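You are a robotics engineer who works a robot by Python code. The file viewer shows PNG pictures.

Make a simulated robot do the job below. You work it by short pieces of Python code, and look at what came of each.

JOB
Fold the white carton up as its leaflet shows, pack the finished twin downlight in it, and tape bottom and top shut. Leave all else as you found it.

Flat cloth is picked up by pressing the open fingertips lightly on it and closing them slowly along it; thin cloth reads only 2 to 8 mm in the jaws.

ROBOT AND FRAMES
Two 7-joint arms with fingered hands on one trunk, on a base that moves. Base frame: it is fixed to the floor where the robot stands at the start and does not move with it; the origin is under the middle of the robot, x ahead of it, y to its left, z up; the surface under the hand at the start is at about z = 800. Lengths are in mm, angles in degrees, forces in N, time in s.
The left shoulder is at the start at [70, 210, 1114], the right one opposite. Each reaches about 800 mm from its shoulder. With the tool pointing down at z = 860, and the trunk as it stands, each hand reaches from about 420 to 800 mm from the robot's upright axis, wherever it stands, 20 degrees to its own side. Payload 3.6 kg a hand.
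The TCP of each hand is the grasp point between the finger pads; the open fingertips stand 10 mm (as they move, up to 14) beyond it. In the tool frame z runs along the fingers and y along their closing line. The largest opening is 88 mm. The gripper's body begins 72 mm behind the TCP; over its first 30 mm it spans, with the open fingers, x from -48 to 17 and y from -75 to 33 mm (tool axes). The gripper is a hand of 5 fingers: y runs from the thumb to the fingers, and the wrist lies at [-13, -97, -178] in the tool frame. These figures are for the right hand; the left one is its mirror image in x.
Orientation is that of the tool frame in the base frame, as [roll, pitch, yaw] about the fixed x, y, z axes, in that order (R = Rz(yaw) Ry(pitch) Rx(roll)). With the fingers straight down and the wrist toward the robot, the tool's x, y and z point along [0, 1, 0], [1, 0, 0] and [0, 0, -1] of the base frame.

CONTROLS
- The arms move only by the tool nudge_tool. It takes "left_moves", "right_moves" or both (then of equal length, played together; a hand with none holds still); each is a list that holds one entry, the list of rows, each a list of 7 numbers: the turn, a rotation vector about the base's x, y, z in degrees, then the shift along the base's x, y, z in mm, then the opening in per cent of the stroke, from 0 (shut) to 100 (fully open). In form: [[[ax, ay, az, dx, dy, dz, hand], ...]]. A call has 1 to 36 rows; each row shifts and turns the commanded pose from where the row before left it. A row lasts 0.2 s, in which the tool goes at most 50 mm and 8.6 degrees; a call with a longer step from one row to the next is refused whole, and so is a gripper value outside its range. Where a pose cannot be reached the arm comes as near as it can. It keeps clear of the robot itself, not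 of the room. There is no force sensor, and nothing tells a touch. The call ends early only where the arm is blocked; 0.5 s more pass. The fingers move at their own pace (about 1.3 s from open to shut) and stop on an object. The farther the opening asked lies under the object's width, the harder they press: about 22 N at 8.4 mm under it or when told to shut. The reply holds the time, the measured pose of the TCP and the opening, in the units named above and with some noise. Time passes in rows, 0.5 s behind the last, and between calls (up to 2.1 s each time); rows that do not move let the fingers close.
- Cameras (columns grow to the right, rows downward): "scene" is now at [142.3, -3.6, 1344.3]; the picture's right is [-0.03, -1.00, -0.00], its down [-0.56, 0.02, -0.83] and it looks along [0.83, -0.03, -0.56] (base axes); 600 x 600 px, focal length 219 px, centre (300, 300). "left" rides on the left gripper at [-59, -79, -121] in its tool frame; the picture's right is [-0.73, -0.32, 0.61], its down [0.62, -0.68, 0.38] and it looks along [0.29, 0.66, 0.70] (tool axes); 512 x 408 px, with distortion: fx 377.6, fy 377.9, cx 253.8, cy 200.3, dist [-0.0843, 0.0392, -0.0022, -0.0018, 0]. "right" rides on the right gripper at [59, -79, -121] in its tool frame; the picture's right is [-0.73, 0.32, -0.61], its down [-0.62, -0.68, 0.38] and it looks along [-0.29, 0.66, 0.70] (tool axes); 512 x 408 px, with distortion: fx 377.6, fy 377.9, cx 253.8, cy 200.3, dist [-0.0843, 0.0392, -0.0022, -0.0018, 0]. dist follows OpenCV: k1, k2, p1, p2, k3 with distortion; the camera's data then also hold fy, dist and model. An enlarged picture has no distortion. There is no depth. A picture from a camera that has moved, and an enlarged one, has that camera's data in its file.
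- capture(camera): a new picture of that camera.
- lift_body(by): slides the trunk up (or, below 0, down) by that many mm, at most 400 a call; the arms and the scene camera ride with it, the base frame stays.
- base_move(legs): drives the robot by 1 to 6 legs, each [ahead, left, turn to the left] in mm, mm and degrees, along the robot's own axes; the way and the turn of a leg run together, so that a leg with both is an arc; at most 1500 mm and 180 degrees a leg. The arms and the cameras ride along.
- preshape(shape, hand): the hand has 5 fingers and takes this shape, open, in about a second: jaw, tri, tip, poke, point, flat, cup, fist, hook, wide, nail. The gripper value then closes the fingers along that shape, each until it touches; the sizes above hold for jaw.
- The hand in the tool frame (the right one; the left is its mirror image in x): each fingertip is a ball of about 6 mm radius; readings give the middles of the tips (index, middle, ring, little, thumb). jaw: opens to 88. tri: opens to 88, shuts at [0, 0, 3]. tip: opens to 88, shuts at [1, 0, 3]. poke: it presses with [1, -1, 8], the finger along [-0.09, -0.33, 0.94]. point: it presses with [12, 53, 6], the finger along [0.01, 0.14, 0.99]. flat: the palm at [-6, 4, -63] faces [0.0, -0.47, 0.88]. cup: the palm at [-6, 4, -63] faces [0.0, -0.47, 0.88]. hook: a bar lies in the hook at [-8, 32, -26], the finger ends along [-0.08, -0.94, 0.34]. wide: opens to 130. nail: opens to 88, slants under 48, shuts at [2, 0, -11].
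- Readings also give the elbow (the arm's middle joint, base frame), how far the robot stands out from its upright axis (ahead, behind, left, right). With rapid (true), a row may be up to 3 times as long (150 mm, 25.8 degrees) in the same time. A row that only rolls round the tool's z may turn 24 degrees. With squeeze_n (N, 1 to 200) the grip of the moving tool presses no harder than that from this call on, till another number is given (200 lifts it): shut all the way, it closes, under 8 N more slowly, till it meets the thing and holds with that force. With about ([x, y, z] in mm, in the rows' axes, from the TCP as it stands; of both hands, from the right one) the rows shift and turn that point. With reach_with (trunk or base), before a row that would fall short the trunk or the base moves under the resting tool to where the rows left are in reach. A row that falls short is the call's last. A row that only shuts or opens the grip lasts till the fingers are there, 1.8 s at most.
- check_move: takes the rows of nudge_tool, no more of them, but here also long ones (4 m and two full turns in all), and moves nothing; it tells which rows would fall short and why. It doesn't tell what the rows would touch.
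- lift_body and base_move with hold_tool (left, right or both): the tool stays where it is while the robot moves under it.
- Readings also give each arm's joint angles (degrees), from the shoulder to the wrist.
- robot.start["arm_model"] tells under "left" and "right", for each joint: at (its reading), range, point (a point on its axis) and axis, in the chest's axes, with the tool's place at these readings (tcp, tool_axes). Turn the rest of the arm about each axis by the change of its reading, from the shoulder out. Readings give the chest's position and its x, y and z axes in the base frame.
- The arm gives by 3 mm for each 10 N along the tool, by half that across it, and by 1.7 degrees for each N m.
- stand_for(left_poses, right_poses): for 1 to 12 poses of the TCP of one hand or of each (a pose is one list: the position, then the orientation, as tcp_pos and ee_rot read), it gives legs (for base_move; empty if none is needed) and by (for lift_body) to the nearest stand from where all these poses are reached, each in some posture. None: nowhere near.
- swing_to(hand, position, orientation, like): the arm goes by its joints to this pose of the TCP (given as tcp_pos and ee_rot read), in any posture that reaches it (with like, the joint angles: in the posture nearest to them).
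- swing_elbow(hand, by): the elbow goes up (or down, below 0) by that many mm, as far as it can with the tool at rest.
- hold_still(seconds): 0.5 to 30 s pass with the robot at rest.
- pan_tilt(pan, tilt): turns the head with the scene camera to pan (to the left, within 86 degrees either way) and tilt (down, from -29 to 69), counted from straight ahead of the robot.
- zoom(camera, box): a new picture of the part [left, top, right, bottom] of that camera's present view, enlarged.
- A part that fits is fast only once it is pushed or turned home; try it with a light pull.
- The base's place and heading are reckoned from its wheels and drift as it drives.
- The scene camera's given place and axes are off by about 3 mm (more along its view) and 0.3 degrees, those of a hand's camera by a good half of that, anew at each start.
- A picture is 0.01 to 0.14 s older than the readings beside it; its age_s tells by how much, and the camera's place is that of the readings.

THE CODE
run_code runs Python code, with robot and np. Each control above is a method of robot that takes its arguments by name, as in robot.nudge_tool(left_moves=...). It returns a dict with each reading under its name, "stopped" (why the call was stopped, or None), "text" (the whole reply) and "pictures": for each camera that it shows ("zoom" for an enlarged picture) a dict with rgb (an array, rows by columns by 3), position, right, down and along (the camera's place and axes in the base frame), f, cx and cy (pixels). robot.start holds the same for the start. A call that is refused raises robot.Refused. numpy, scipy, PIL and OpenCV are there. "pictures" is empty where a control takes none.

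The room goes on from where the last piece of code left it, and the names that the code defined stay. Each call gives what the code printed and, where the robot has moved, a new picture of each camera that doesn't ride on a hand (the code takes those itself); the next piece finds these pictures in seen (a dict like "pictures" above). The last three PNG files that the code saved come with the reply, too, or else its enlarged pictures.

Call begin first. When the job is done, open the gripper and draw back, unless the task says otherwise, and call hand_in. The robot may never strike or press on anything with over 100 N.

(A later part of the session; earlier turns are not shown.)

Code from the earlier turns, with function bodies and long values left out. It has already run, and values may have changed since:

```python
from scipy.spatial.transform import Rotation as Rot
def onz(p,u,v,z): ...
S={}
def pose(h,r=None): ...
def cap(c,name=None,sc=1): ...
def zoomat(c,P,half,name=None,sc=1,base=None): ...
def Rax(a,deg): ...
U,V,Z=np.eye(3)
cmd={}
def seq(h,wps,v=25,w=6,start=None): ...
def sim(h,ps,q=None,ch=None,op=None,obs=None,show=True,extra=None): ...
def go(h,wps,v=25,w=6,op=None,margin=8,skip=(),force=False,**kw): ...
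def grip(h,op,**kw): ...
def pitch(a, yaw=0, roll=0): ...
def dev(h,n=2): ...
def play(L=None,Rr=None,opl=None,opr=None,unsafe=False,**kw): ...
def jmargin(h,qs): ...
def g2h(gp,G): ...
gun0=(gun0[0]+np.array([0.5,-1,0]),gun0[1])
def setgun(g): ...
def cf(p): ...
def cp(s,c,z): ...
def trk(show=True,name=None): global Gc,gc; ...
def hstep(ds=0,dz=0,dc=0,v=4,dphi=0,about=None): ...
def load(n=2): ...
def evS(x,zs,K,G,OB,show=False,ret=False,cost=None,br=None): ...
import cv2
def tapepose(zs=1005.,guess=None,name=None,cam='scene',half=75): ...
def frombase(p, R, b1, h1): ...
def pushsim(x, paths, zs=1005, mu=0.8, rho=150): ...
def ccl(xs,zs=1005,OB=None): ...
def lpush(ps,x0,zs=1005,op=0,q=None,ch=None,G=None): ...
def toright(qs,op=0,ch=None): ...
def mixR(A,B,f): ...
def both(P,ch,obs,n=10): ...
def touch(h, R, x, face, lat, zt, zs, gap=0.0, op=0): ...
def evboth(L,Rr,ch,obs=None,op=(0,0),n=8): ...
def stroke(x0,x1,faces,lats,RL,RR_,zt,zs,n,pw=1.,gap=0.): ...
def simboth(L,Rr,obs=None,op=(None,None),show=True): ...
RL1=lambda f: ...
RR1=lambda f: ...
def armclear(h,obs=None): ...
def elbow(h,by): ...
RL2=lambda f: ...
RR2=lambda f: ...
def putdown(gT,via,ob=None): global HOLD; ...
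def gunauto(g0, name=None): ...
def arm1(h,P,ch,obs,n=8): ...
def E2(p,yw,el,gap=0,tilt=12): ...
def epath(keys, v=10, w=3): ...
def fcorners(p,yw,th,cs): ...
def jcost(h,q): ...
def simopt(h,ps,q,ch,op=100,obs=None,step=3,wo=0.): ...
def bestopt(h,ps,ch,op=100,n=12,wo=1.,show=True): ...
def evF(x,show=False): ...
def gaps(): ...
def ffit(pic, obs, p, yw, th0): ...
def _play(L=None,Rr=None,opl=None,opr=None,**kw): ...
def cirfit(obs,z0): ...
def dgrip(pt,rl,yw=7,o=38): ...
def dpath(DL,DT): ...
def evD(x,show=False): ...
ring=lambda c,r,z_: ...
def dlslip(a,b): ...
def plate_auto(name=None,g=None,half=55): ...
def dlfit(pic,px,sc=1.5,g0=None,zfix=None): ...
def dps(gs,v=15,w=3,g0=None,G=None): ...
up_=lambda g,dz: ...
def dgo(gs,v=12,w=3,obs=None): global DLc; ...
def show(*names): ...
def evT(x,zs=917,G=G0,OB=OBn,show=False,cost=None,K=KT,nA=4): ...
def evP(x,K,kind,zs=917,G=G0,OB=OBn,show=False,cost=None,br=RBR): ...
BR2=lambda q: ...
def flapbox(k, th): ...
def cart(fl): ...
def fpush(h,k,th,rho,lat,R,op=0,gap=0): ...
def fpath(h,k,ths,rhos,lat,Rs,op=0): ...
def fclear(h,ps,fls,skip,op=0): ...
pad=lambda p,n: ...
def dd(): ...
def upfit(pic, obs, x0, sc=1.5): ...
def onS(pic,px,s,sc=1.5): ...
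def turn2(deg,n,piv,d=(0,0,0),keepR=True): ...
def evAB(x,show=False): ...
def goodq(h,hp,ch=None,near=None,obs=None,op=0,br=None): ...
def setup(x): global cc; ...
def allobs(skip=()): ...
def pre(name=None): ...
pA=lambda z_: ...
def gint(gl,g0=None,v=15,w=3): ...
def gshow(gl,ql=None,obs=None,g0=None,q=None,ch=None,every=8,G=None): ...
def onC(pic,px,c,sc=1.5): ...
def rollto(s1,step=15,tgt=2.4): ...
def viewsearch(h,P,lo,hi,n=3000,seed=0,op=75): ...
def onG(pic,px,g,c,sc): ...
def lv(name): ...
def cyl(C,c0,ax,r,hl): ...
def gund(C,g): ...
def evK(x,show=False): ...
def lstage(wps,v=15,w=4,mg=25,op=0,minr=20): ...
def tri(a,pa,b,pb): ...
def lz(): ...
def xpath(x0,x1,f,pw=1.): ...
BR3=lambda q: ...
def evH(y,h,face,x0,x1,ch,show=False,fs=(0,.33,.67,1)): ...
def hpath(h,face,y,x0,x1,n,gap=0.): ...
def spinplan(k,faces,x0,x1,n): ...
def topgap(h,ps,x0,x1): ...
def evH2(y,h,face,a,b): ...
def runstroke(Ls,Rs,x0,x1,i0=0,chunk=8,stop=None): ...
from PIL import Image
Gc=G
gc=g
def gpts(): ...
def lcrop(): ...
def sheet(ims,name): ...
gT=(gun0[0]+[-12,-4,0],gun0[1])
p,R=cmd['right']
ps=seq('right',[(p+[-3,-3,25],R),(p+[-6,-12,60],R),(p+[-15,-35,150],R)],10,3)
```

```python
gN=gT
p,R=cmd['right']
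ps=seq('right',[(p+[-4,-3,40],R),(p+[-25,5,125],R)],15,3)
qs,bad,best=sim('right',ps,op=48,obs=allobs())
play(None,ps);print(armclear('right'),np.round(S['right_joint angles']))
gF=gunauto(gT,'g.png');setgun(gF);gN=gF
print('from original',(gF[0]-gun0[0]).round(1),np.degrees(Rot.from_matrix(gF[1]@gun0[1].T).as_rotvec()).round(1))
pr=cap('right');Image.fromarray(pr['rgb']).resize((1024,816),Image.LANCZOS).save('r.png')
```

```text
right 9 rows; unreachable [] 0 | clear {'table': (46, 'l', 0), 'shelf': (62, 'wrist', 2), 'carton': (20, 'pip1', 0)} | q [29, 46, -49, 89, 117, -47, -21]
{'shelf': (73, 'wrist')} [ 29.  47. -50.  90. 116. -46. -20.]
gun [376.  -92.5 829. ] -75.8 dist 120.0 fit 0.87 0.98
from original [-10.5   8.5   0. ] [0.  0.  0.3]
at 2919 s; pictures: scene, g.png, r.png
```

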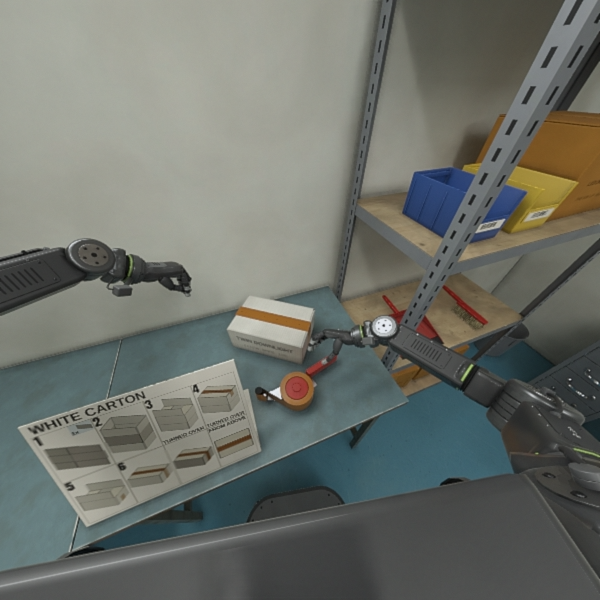

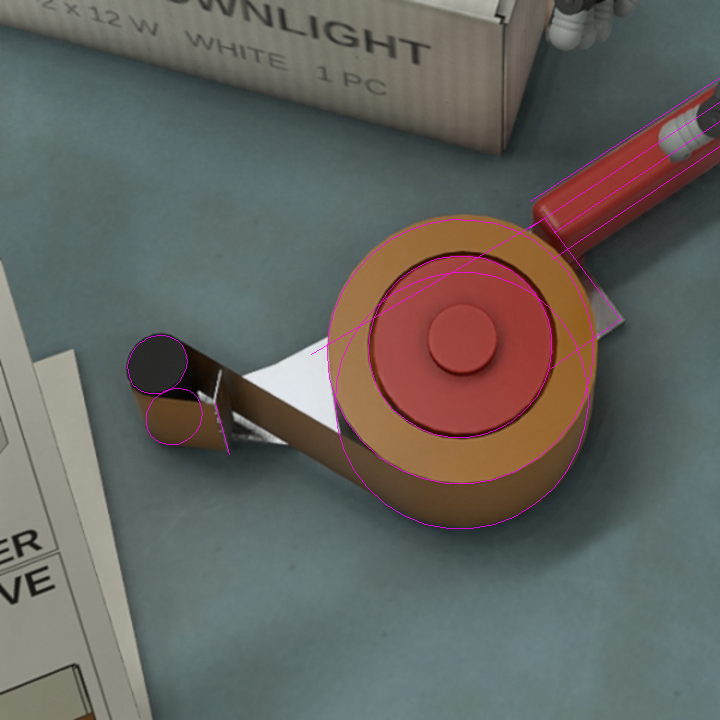

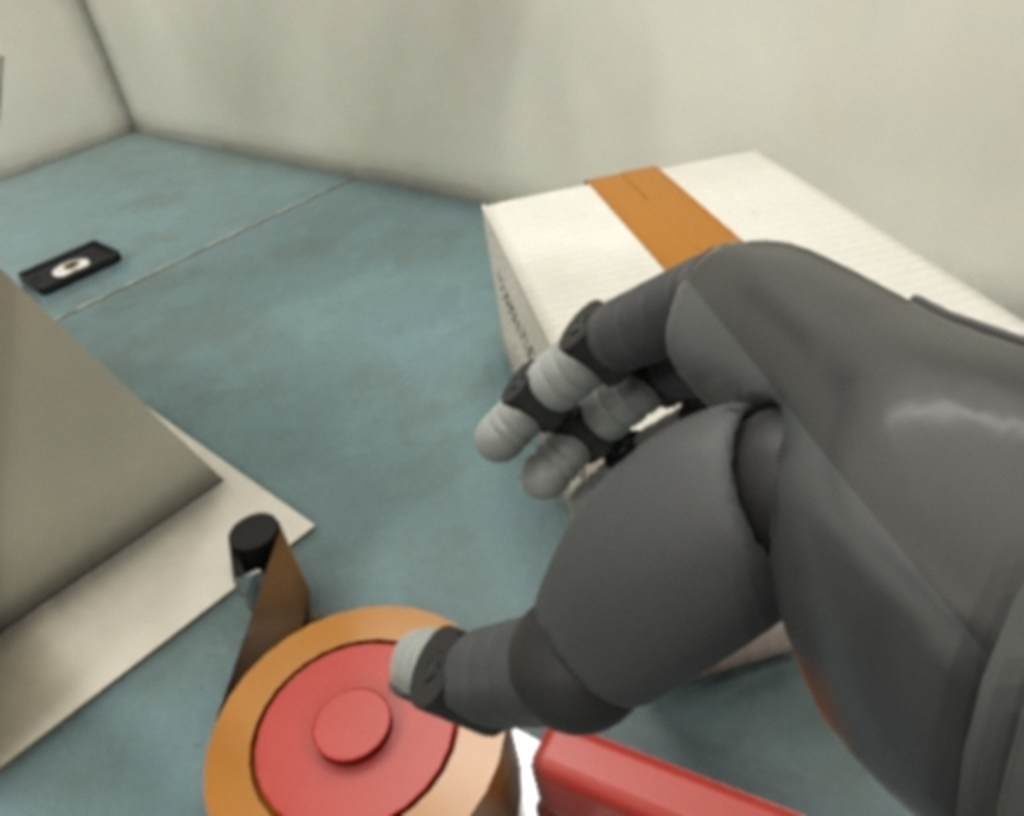

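```python
print(robot.start['pictures'].keys())
ps0=robot.start['pictures']['scene']
Image.fromarray(ps0['rgb']).resize((1200,1200),Image.LANCZOS).save('s0.png')
print(ps0['position'],ps0['along'])
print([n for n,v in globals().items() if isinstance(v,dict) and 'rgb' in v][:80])
```

```text
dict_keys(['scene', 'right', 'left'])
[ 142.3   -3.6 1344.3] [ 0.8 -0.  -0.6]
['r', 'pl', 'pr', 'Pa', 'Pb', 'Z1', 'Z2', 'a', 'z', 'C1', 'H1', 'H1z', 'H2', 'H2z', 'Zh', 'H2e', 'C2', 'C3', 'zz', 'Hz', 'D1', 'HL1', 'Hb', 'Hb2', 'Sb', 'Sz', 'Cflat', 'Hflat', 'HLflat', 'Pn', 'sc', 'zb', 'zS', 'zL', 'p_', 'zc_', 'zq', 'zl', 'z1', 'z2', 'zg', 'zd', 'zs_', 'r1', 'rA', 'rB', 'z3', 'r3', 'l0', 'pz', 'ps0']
at 2919 s; pictures: s0.png
```

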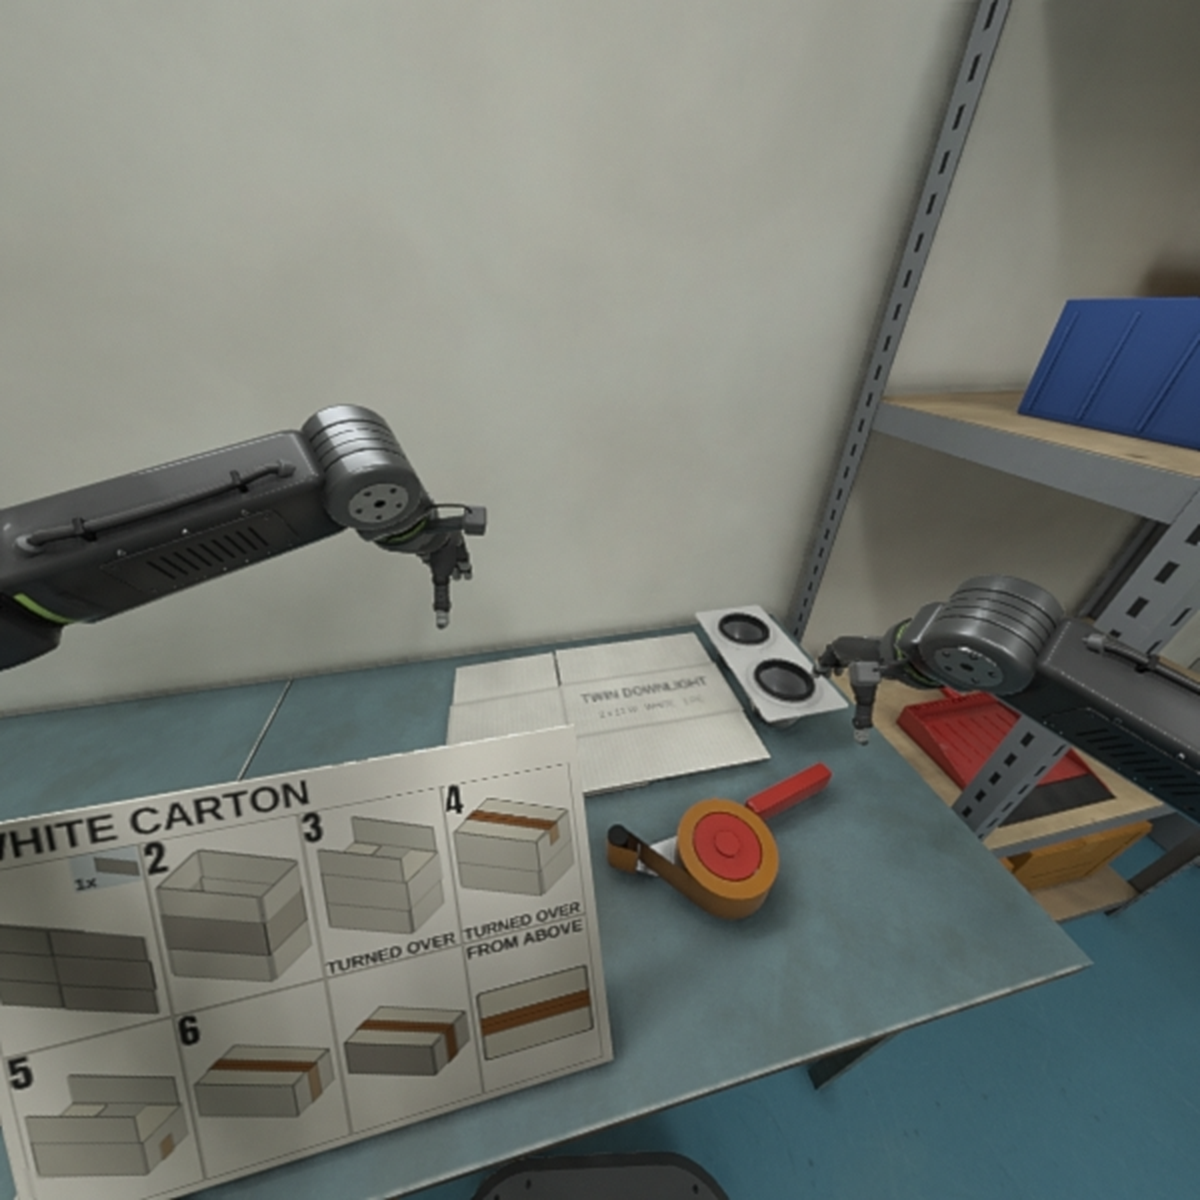

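```python
def ray(p,u,v):
    d=np.array(p['along'])+np.array(p['right'])*(u-p['cx'])/p['f']+np.array(p['down'])*(v-p['cy'])/p['f'];return d
def hit(p,u,v,z):
    d=ray(p,u,v);o=np.array(p['position']);return o+d*(z-o[2])/d[2]
h=lambda u,v,z:hit(ps0,u/2,v/2,z)
A=h(1091,963,799.5);B=h(600,1125,799.5)
ev=(B-A)/np.linalg.norm(B-A);eu=np.array([ev[1],-ev[0],0])
for nm,P in {'roller top':h(618,836,855),'hub top':h(728,843,858),'handle end':h(826,769,843),'leaflet top right':h(574,727,1066),'leaflet foot':h(612,1060,800)}.items():
    print(nm,round(196+(P-A)@eu),round(-538+(P-A)@ev))
print('now roller',gF[0].round(),'hub',(gF[0]+gF[1]@[102.4,60.7,0]).round(),'handle end',(gF[0]+gF[1]@[283,30,0]).round())
p=cap('scene');print('now leaflet top right',onz(p,234,360,1066).round(),'foot',onz(p,261,451,800).round())
```

```text
roller top 389 -98
hub top 355 -213
handle end 423 -386
leaflet top right 373 -53
leaflet foot 229 -54
now roller [376. -92. 829.] hub [ 342. -207.  829.] handle end [ 416. -374.  829.]
Traceback (most recent call last):
  File "code480", line 11, in <module>
    p=cap('scene');print('now leaflet top right',onz(p,234,360,1066).round(),'foot',onz(p,261,451,800).round())
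                                                 ~~~^^^^^^^^^^^^^^^^
  File "code5", line 15, in onz
    o,d=ray(p,u,v);return o+d*(z-o[2])/d[2]
    ^^^
ValueError: too many values to unpack (expected 2)
at 2919 s; pictures: none, as the robot has not moved
```

```python
def ray(p,u,v):
    fx=p['f'];fy=p.get('fy',fx) or fx
    x=(u-p['cx'])/fx;y=(v-p['cy'])/fy
    if p.get('dist') is not None:
        K=np.array([[fx,0,p['cx']],[0,fy,p['cy']],[0,0,1.]])
        x,y=cv2.undistortPoints(np.array([[[u,v]]],float),K,np.array(p['dist'],float))[0,0]
    d=np.array(p['along'])+np.array(p['right'])*x+np.array(p['down'])*y
    return np.array(p['position'],float),d/np.linalg.norm(d)
p=cap('scene');print('now leaflet top right',onz(p,234,360,1066).round(),'foot',onz(p,261,451,800).round(),'table corner',onz(p,408,401,799.5).round())
# camera poses
def camof(h_,hp):
    o=np.array([-59 if h_=='left' else 59,-79,-121.]);al=np.array([0.29 if h_=='left' else -0.29,0.66,0.70])
    return hp[0]+hp[1]@o,hp[1]@al
def viewq(h_,hp,P):
    o,al=camof(h_,hp);d=P-o;n=np.linalg.norm(d);return cf(o).round(),round(n),round(np.degrees(np.arccos(d@al/n/np.linalg.norm(al))))
print(viewq('right',pose('right'),cp(-142,0,860)),viewq('left',pose('left'),cp(142,0,860)))
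for P_,R_ in [((640,90,1010),pitch(0,-70,0)),((650,100,1020),pitch(-10,-70,0)),((620,120,1030),pitch(-10,-60,0)),((600,110,1060),pitch(-15,-65,0)),((660,120,1040),pitch(-15,-75,0))]:
    hp=(np.array(P_,float),R_);ps=seq('left',[hp],20,5);qs,bad,best=sim('left',ps,op=0,obs=allobs(),show=False)
    print(P_,viewq('left',hp,cp(142,0,860)),bad[:1],{k:v for k,v in best.items() if v[0]<70},jmargin('left',qs))
```

```text
now leaflet top right [ 374.  -60. 1066.] foot [230. -58. 800.] table corner [ 195. -542.  800.]
(array([-308., -144., 1092.]), 320, 28) (array([ 157., -275., 1258.]), 485, 20)
(640, 90, 1010) (array([ 256., -239., 1131.]), 379, 11) [] {} (22, 4)
(650, 100, 1020) (array([ 258., -218., 1153.]), 383, 15) [] {} (-1, 4)
(620, 120, 1030) (array([ 243., -250., 1163.]), 405, 18) [] {} (30, 6)
(600, 110, 1060) (array([ 224., -252., 1197.]), 429, 14) [] {} (25, 6)
(660, 120, 1040) (array([ 280., -214., 1177.]), 407, 17) [(8, 16, 2)] {} (-1, 4)
at 2919 s; pictures: none, as the robot has not moved
```

```python
go('left',[(np.array([630,100,1015.]),pitch(-3,-66,0))],v=20,w=5,margin=30)
print(armclear('left'),np.round(S['left_joint angles']))
p,R=cmd['right']
go('right',[(np.array([300,-340,965.]),R)],v=20,w=5,margin=30,op=48)
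print(armclear('right'),viewq('right',pose('right'),cp(-142,0,860)))
a=zoomat('left',cp(142,0,860),90,'l.png',sc=1.6)
pr=cap('right');Image.fromarray(pr['rgb']).resize((1024,816),Image.LANCZOS).save('r.png')
```

```text
{} [  82.   41. -105.   47.  133.  -52.  -65.]
 off right [-1.9  1.6 -0.8] [ 0.  -0.2 -0.2]
{'shelf': (48, 'wrist')} (array([-394., -159., 1077.]), 368, 21)
at 2923 s; pictures: scene, l.png, r.png
```

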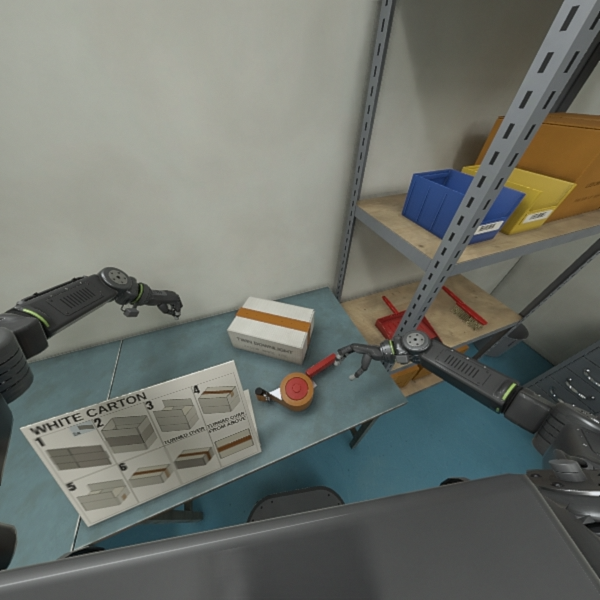

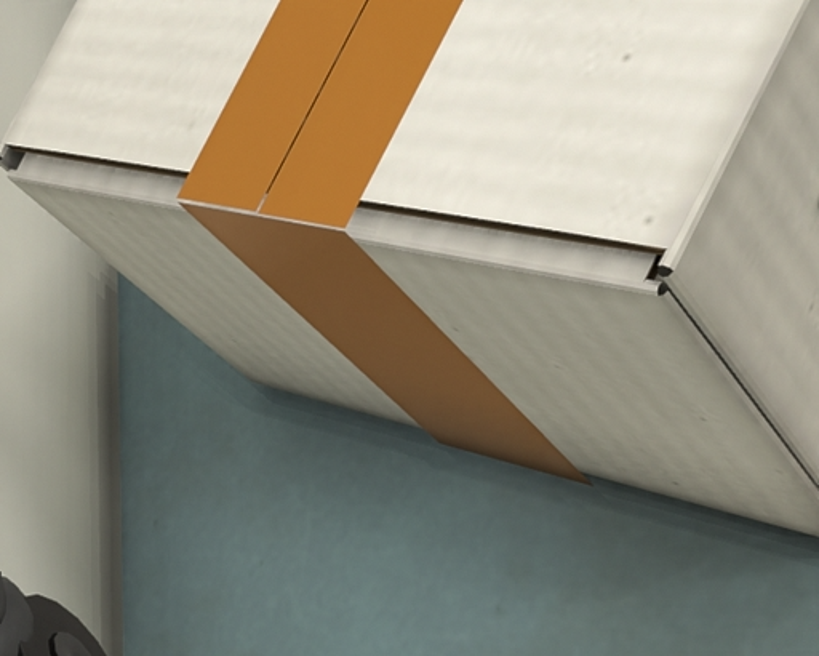

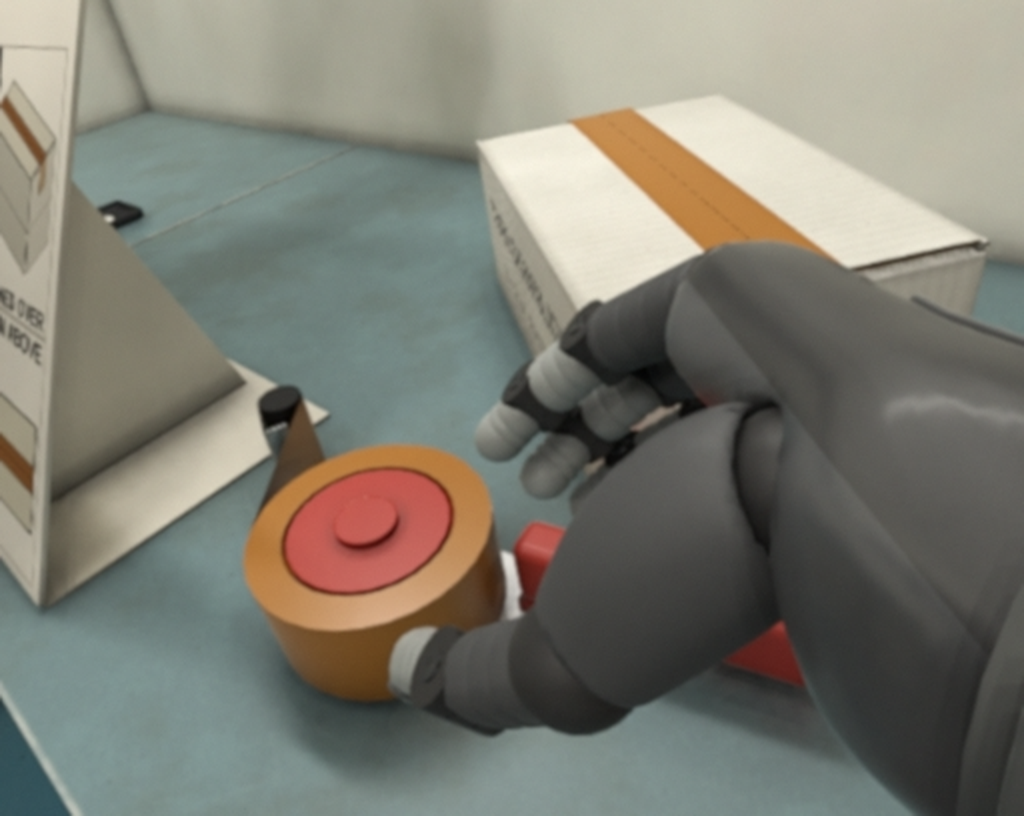

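```python
p,R=cmd['right']
hp=(np.array([335,-345,955.]),Rax(Z,-28)@R)
ps=seq('right',[hp],20,5);qs,bad,best=sim('right',ps,op=48,obs=allobs());print(jmargin('right',qs))
if not bad and min(b[0] for b in best.values())>30:
    play(None,ps);print(armclear('right'))
    pr=cap('right');Image.fromarray(pr['rgb']).resize((1024,816),Image.LANCZOS).save('r.png')
    a=zoomat('right',cp(-142,0,865),90,'r2.png',sc=1.6)
```

```text
right 6 rows; unreachable [] 0 | clear {'shelf': (52, 'wrist', 0)} | q [11, 59, -45, 101, 119, -16, -16]
(36, 6)
{}
at 2925 s; pictures: scene, r.png, r2.png
```

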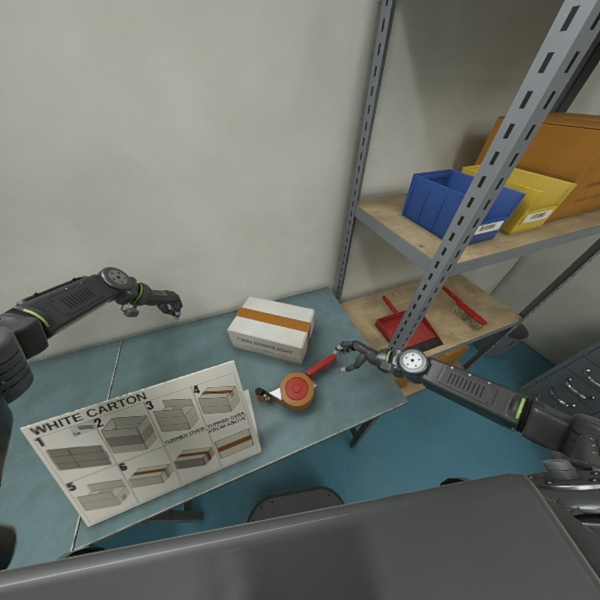

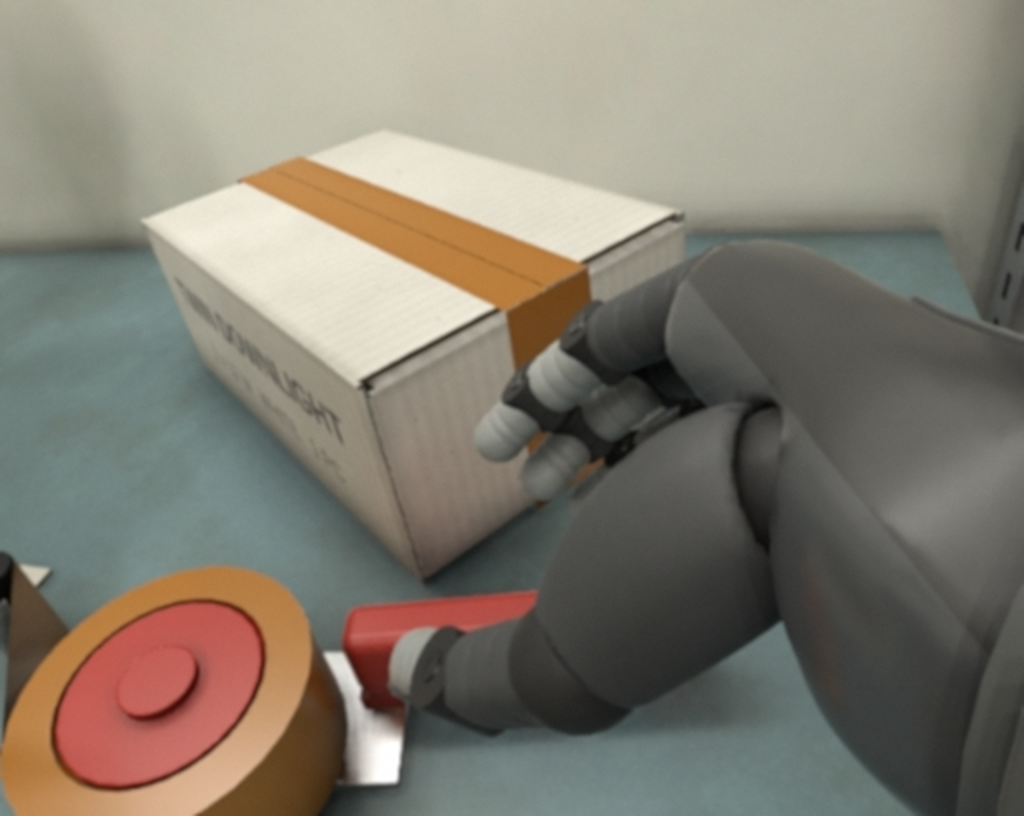

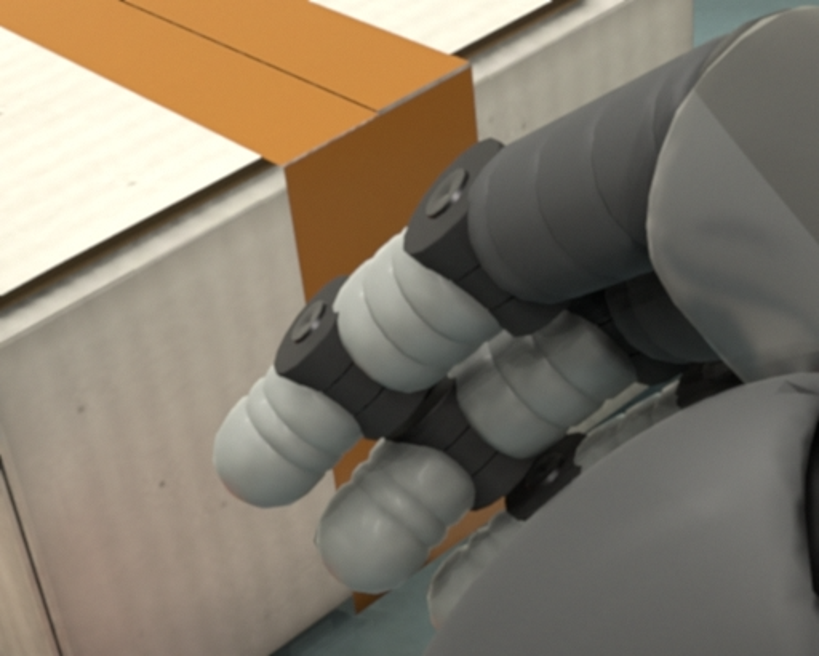

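```python
grip('right',0)
p,R=cmd['right']
hp=(np.array([355,-360,955.]),Rax(Z,-16)@R)
ps=seq('right',[hp],20,5);qs,bad,best=sim('right',ps,op=0,obs=allobs());print(jmargin('right',qs))
if not bad and min([b[0] for b in best.values()])>30:
    play(None,ps);print(armclear('right'))
a=zoomat('right',cp(-142,0,865),110,'r2.png',sc=1.8)
```

```text
off right [-2.3  0.9 -0.9] [0.1 0.1 0.1]
right 4 rows; unreachable [] 0 | clear {} | q [34, 65, -78, 105, 127, 13, -7]
(37, 5)
{}
at 2929 s; pictures: scene, r2.png
```

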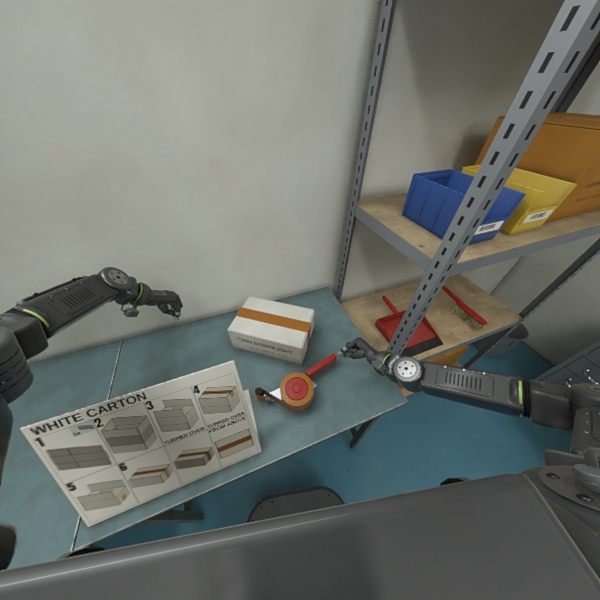

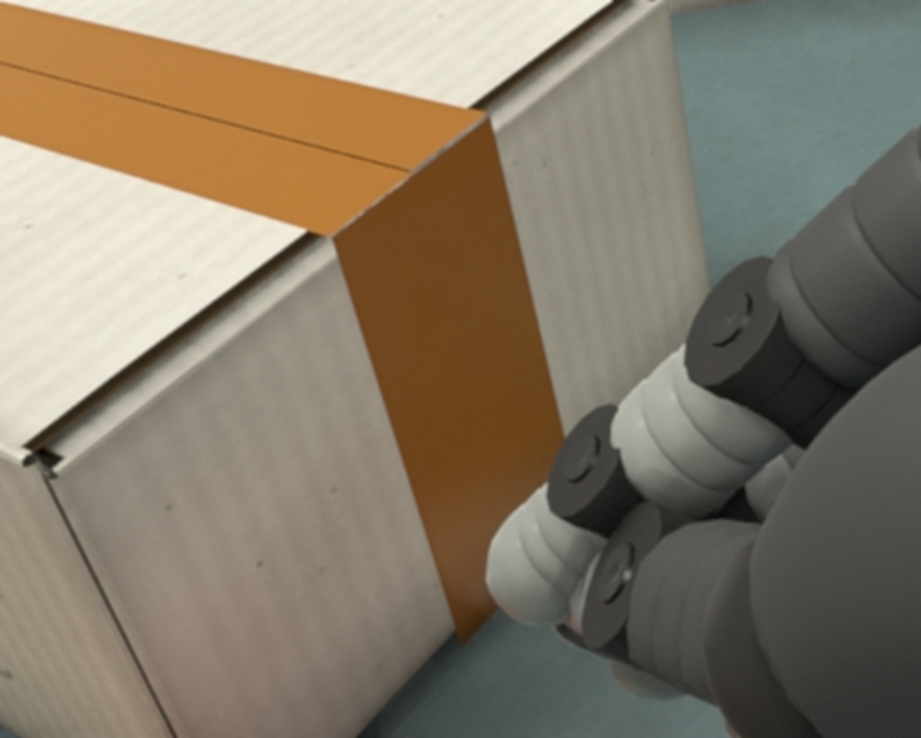

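```python
p,R=cmd['right']
go('right',[(np.array([320,-310,1090.]),Rax(Z,12)@R)],v=20,w=5,margin=35,op=100)
print(armclear('right'))
go('left',[(np.array([570,90,1160.]),pitch(2,-55,0))],v=20,w=5,margin=40,op=100)
grip('right',100);grip('left',100)
print(armclear('right'),armclear('left'),S['left_opening'],S['right_opening'])
r=robot.hold_still(seconds=5)
print(tapepose(915.5,name='c.png'))
gF=gunauto(gF,'g.png');print((gF[0]-gun0[0]).round(1))
p=cap('scene');Image.fromarray(p['rgb']).resize((1100,1100),Image.LANCZOS).save('s.png')
```

```text
off right [-0.9  1.1 -2.1] [ 0.1 -0.  -0.4]
{}
{} {} 81.4 85.6
tape pose [ 594.8 -204.3  -36.7] fill 0.93 s [-146.2  142.7] c [-22.6  22.6]
[ 594.8 -204.3  -36.7]
gun [376. -93. 829.] -75.8 dist 119.7 fit 0.87 0.98
[-10.5   8.    0. ]
at 2943 s; pictures: scene, c.png, g.png, s.png
```

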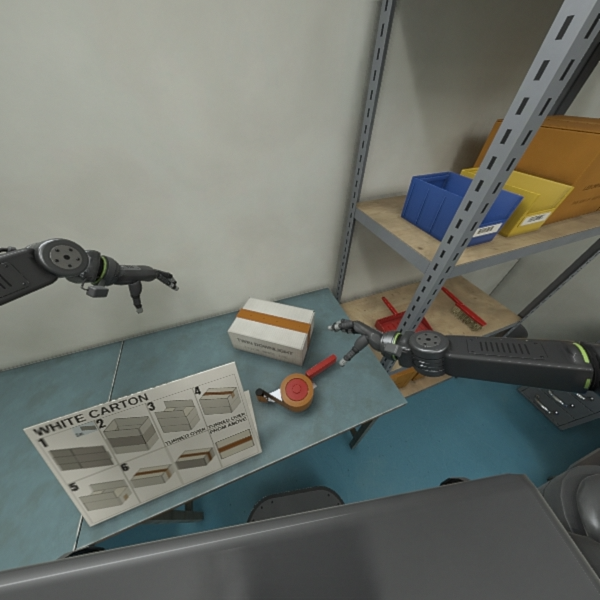

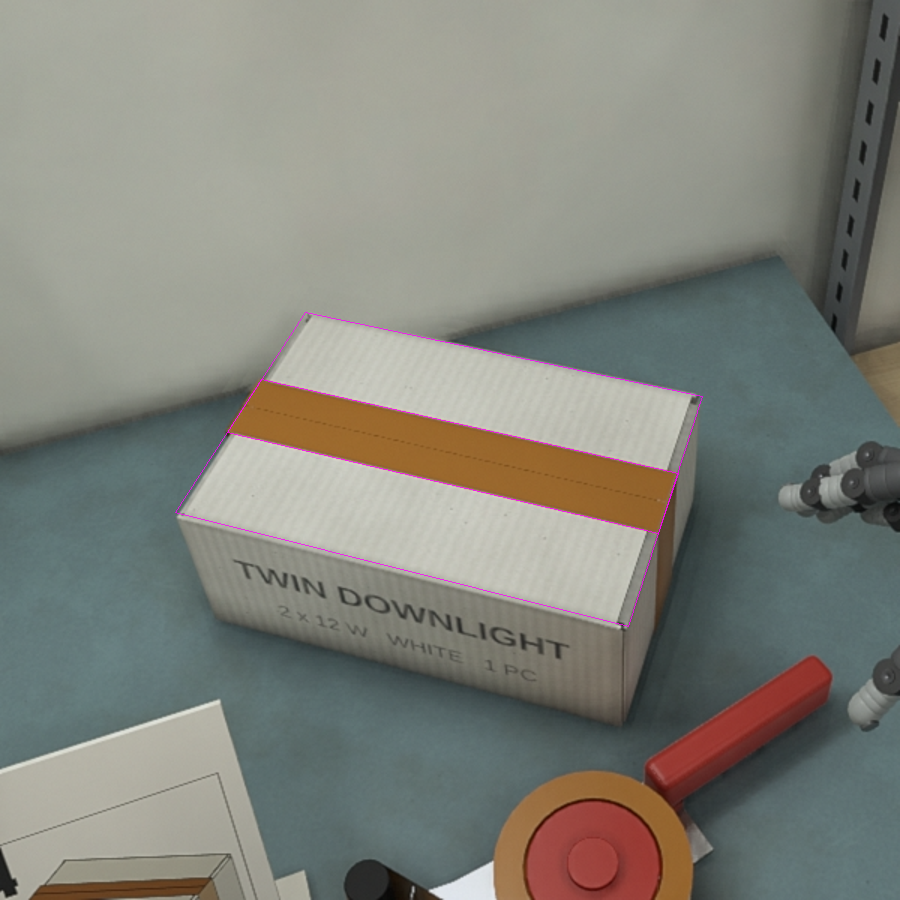

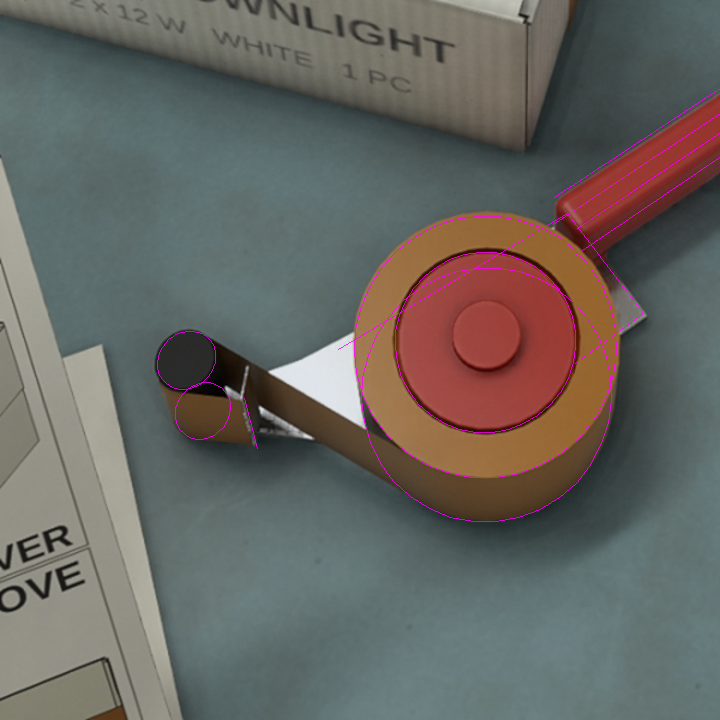

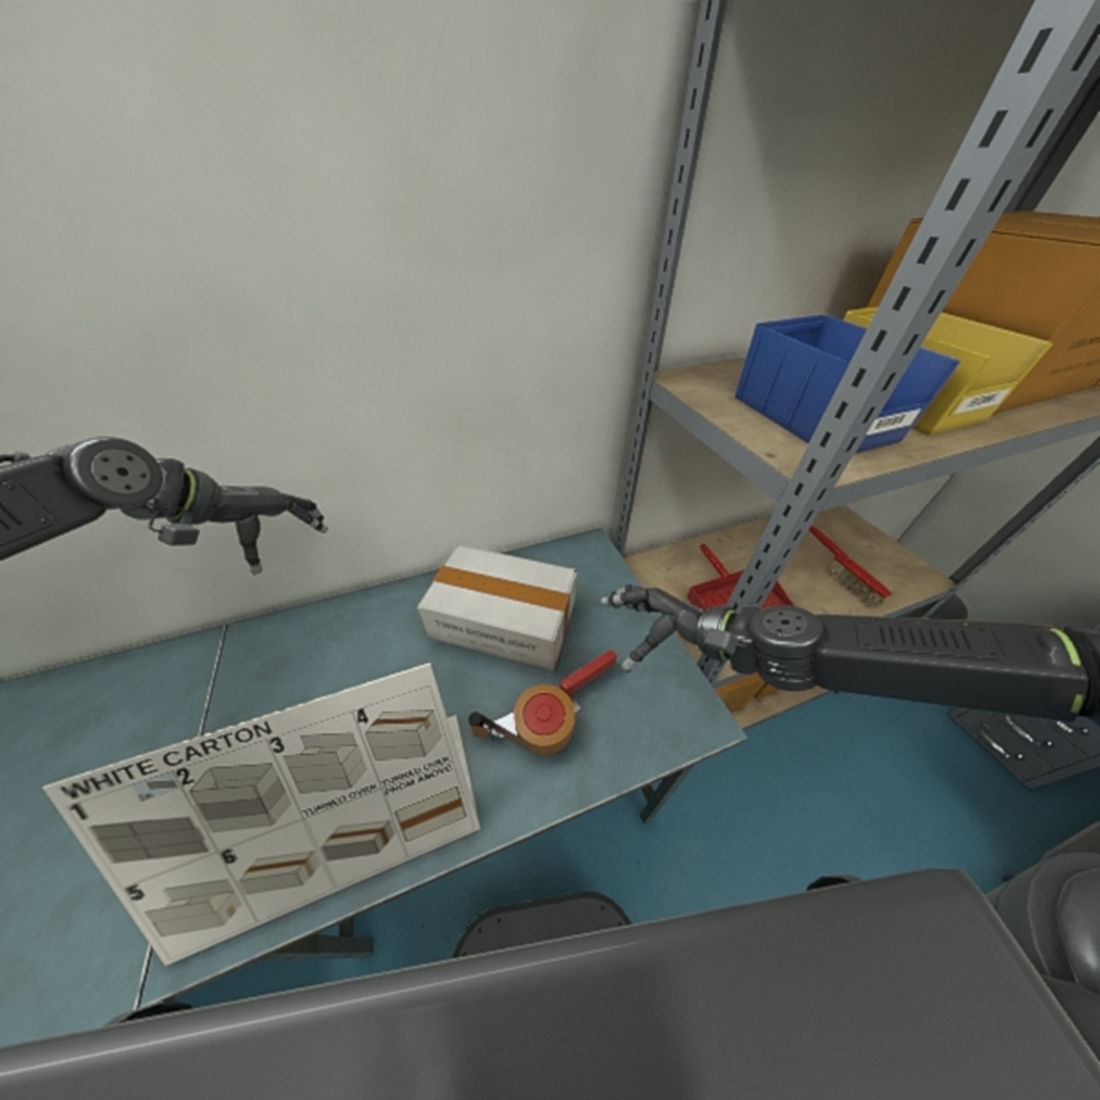

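Request:
hand_in()

```text
Handed in.
```

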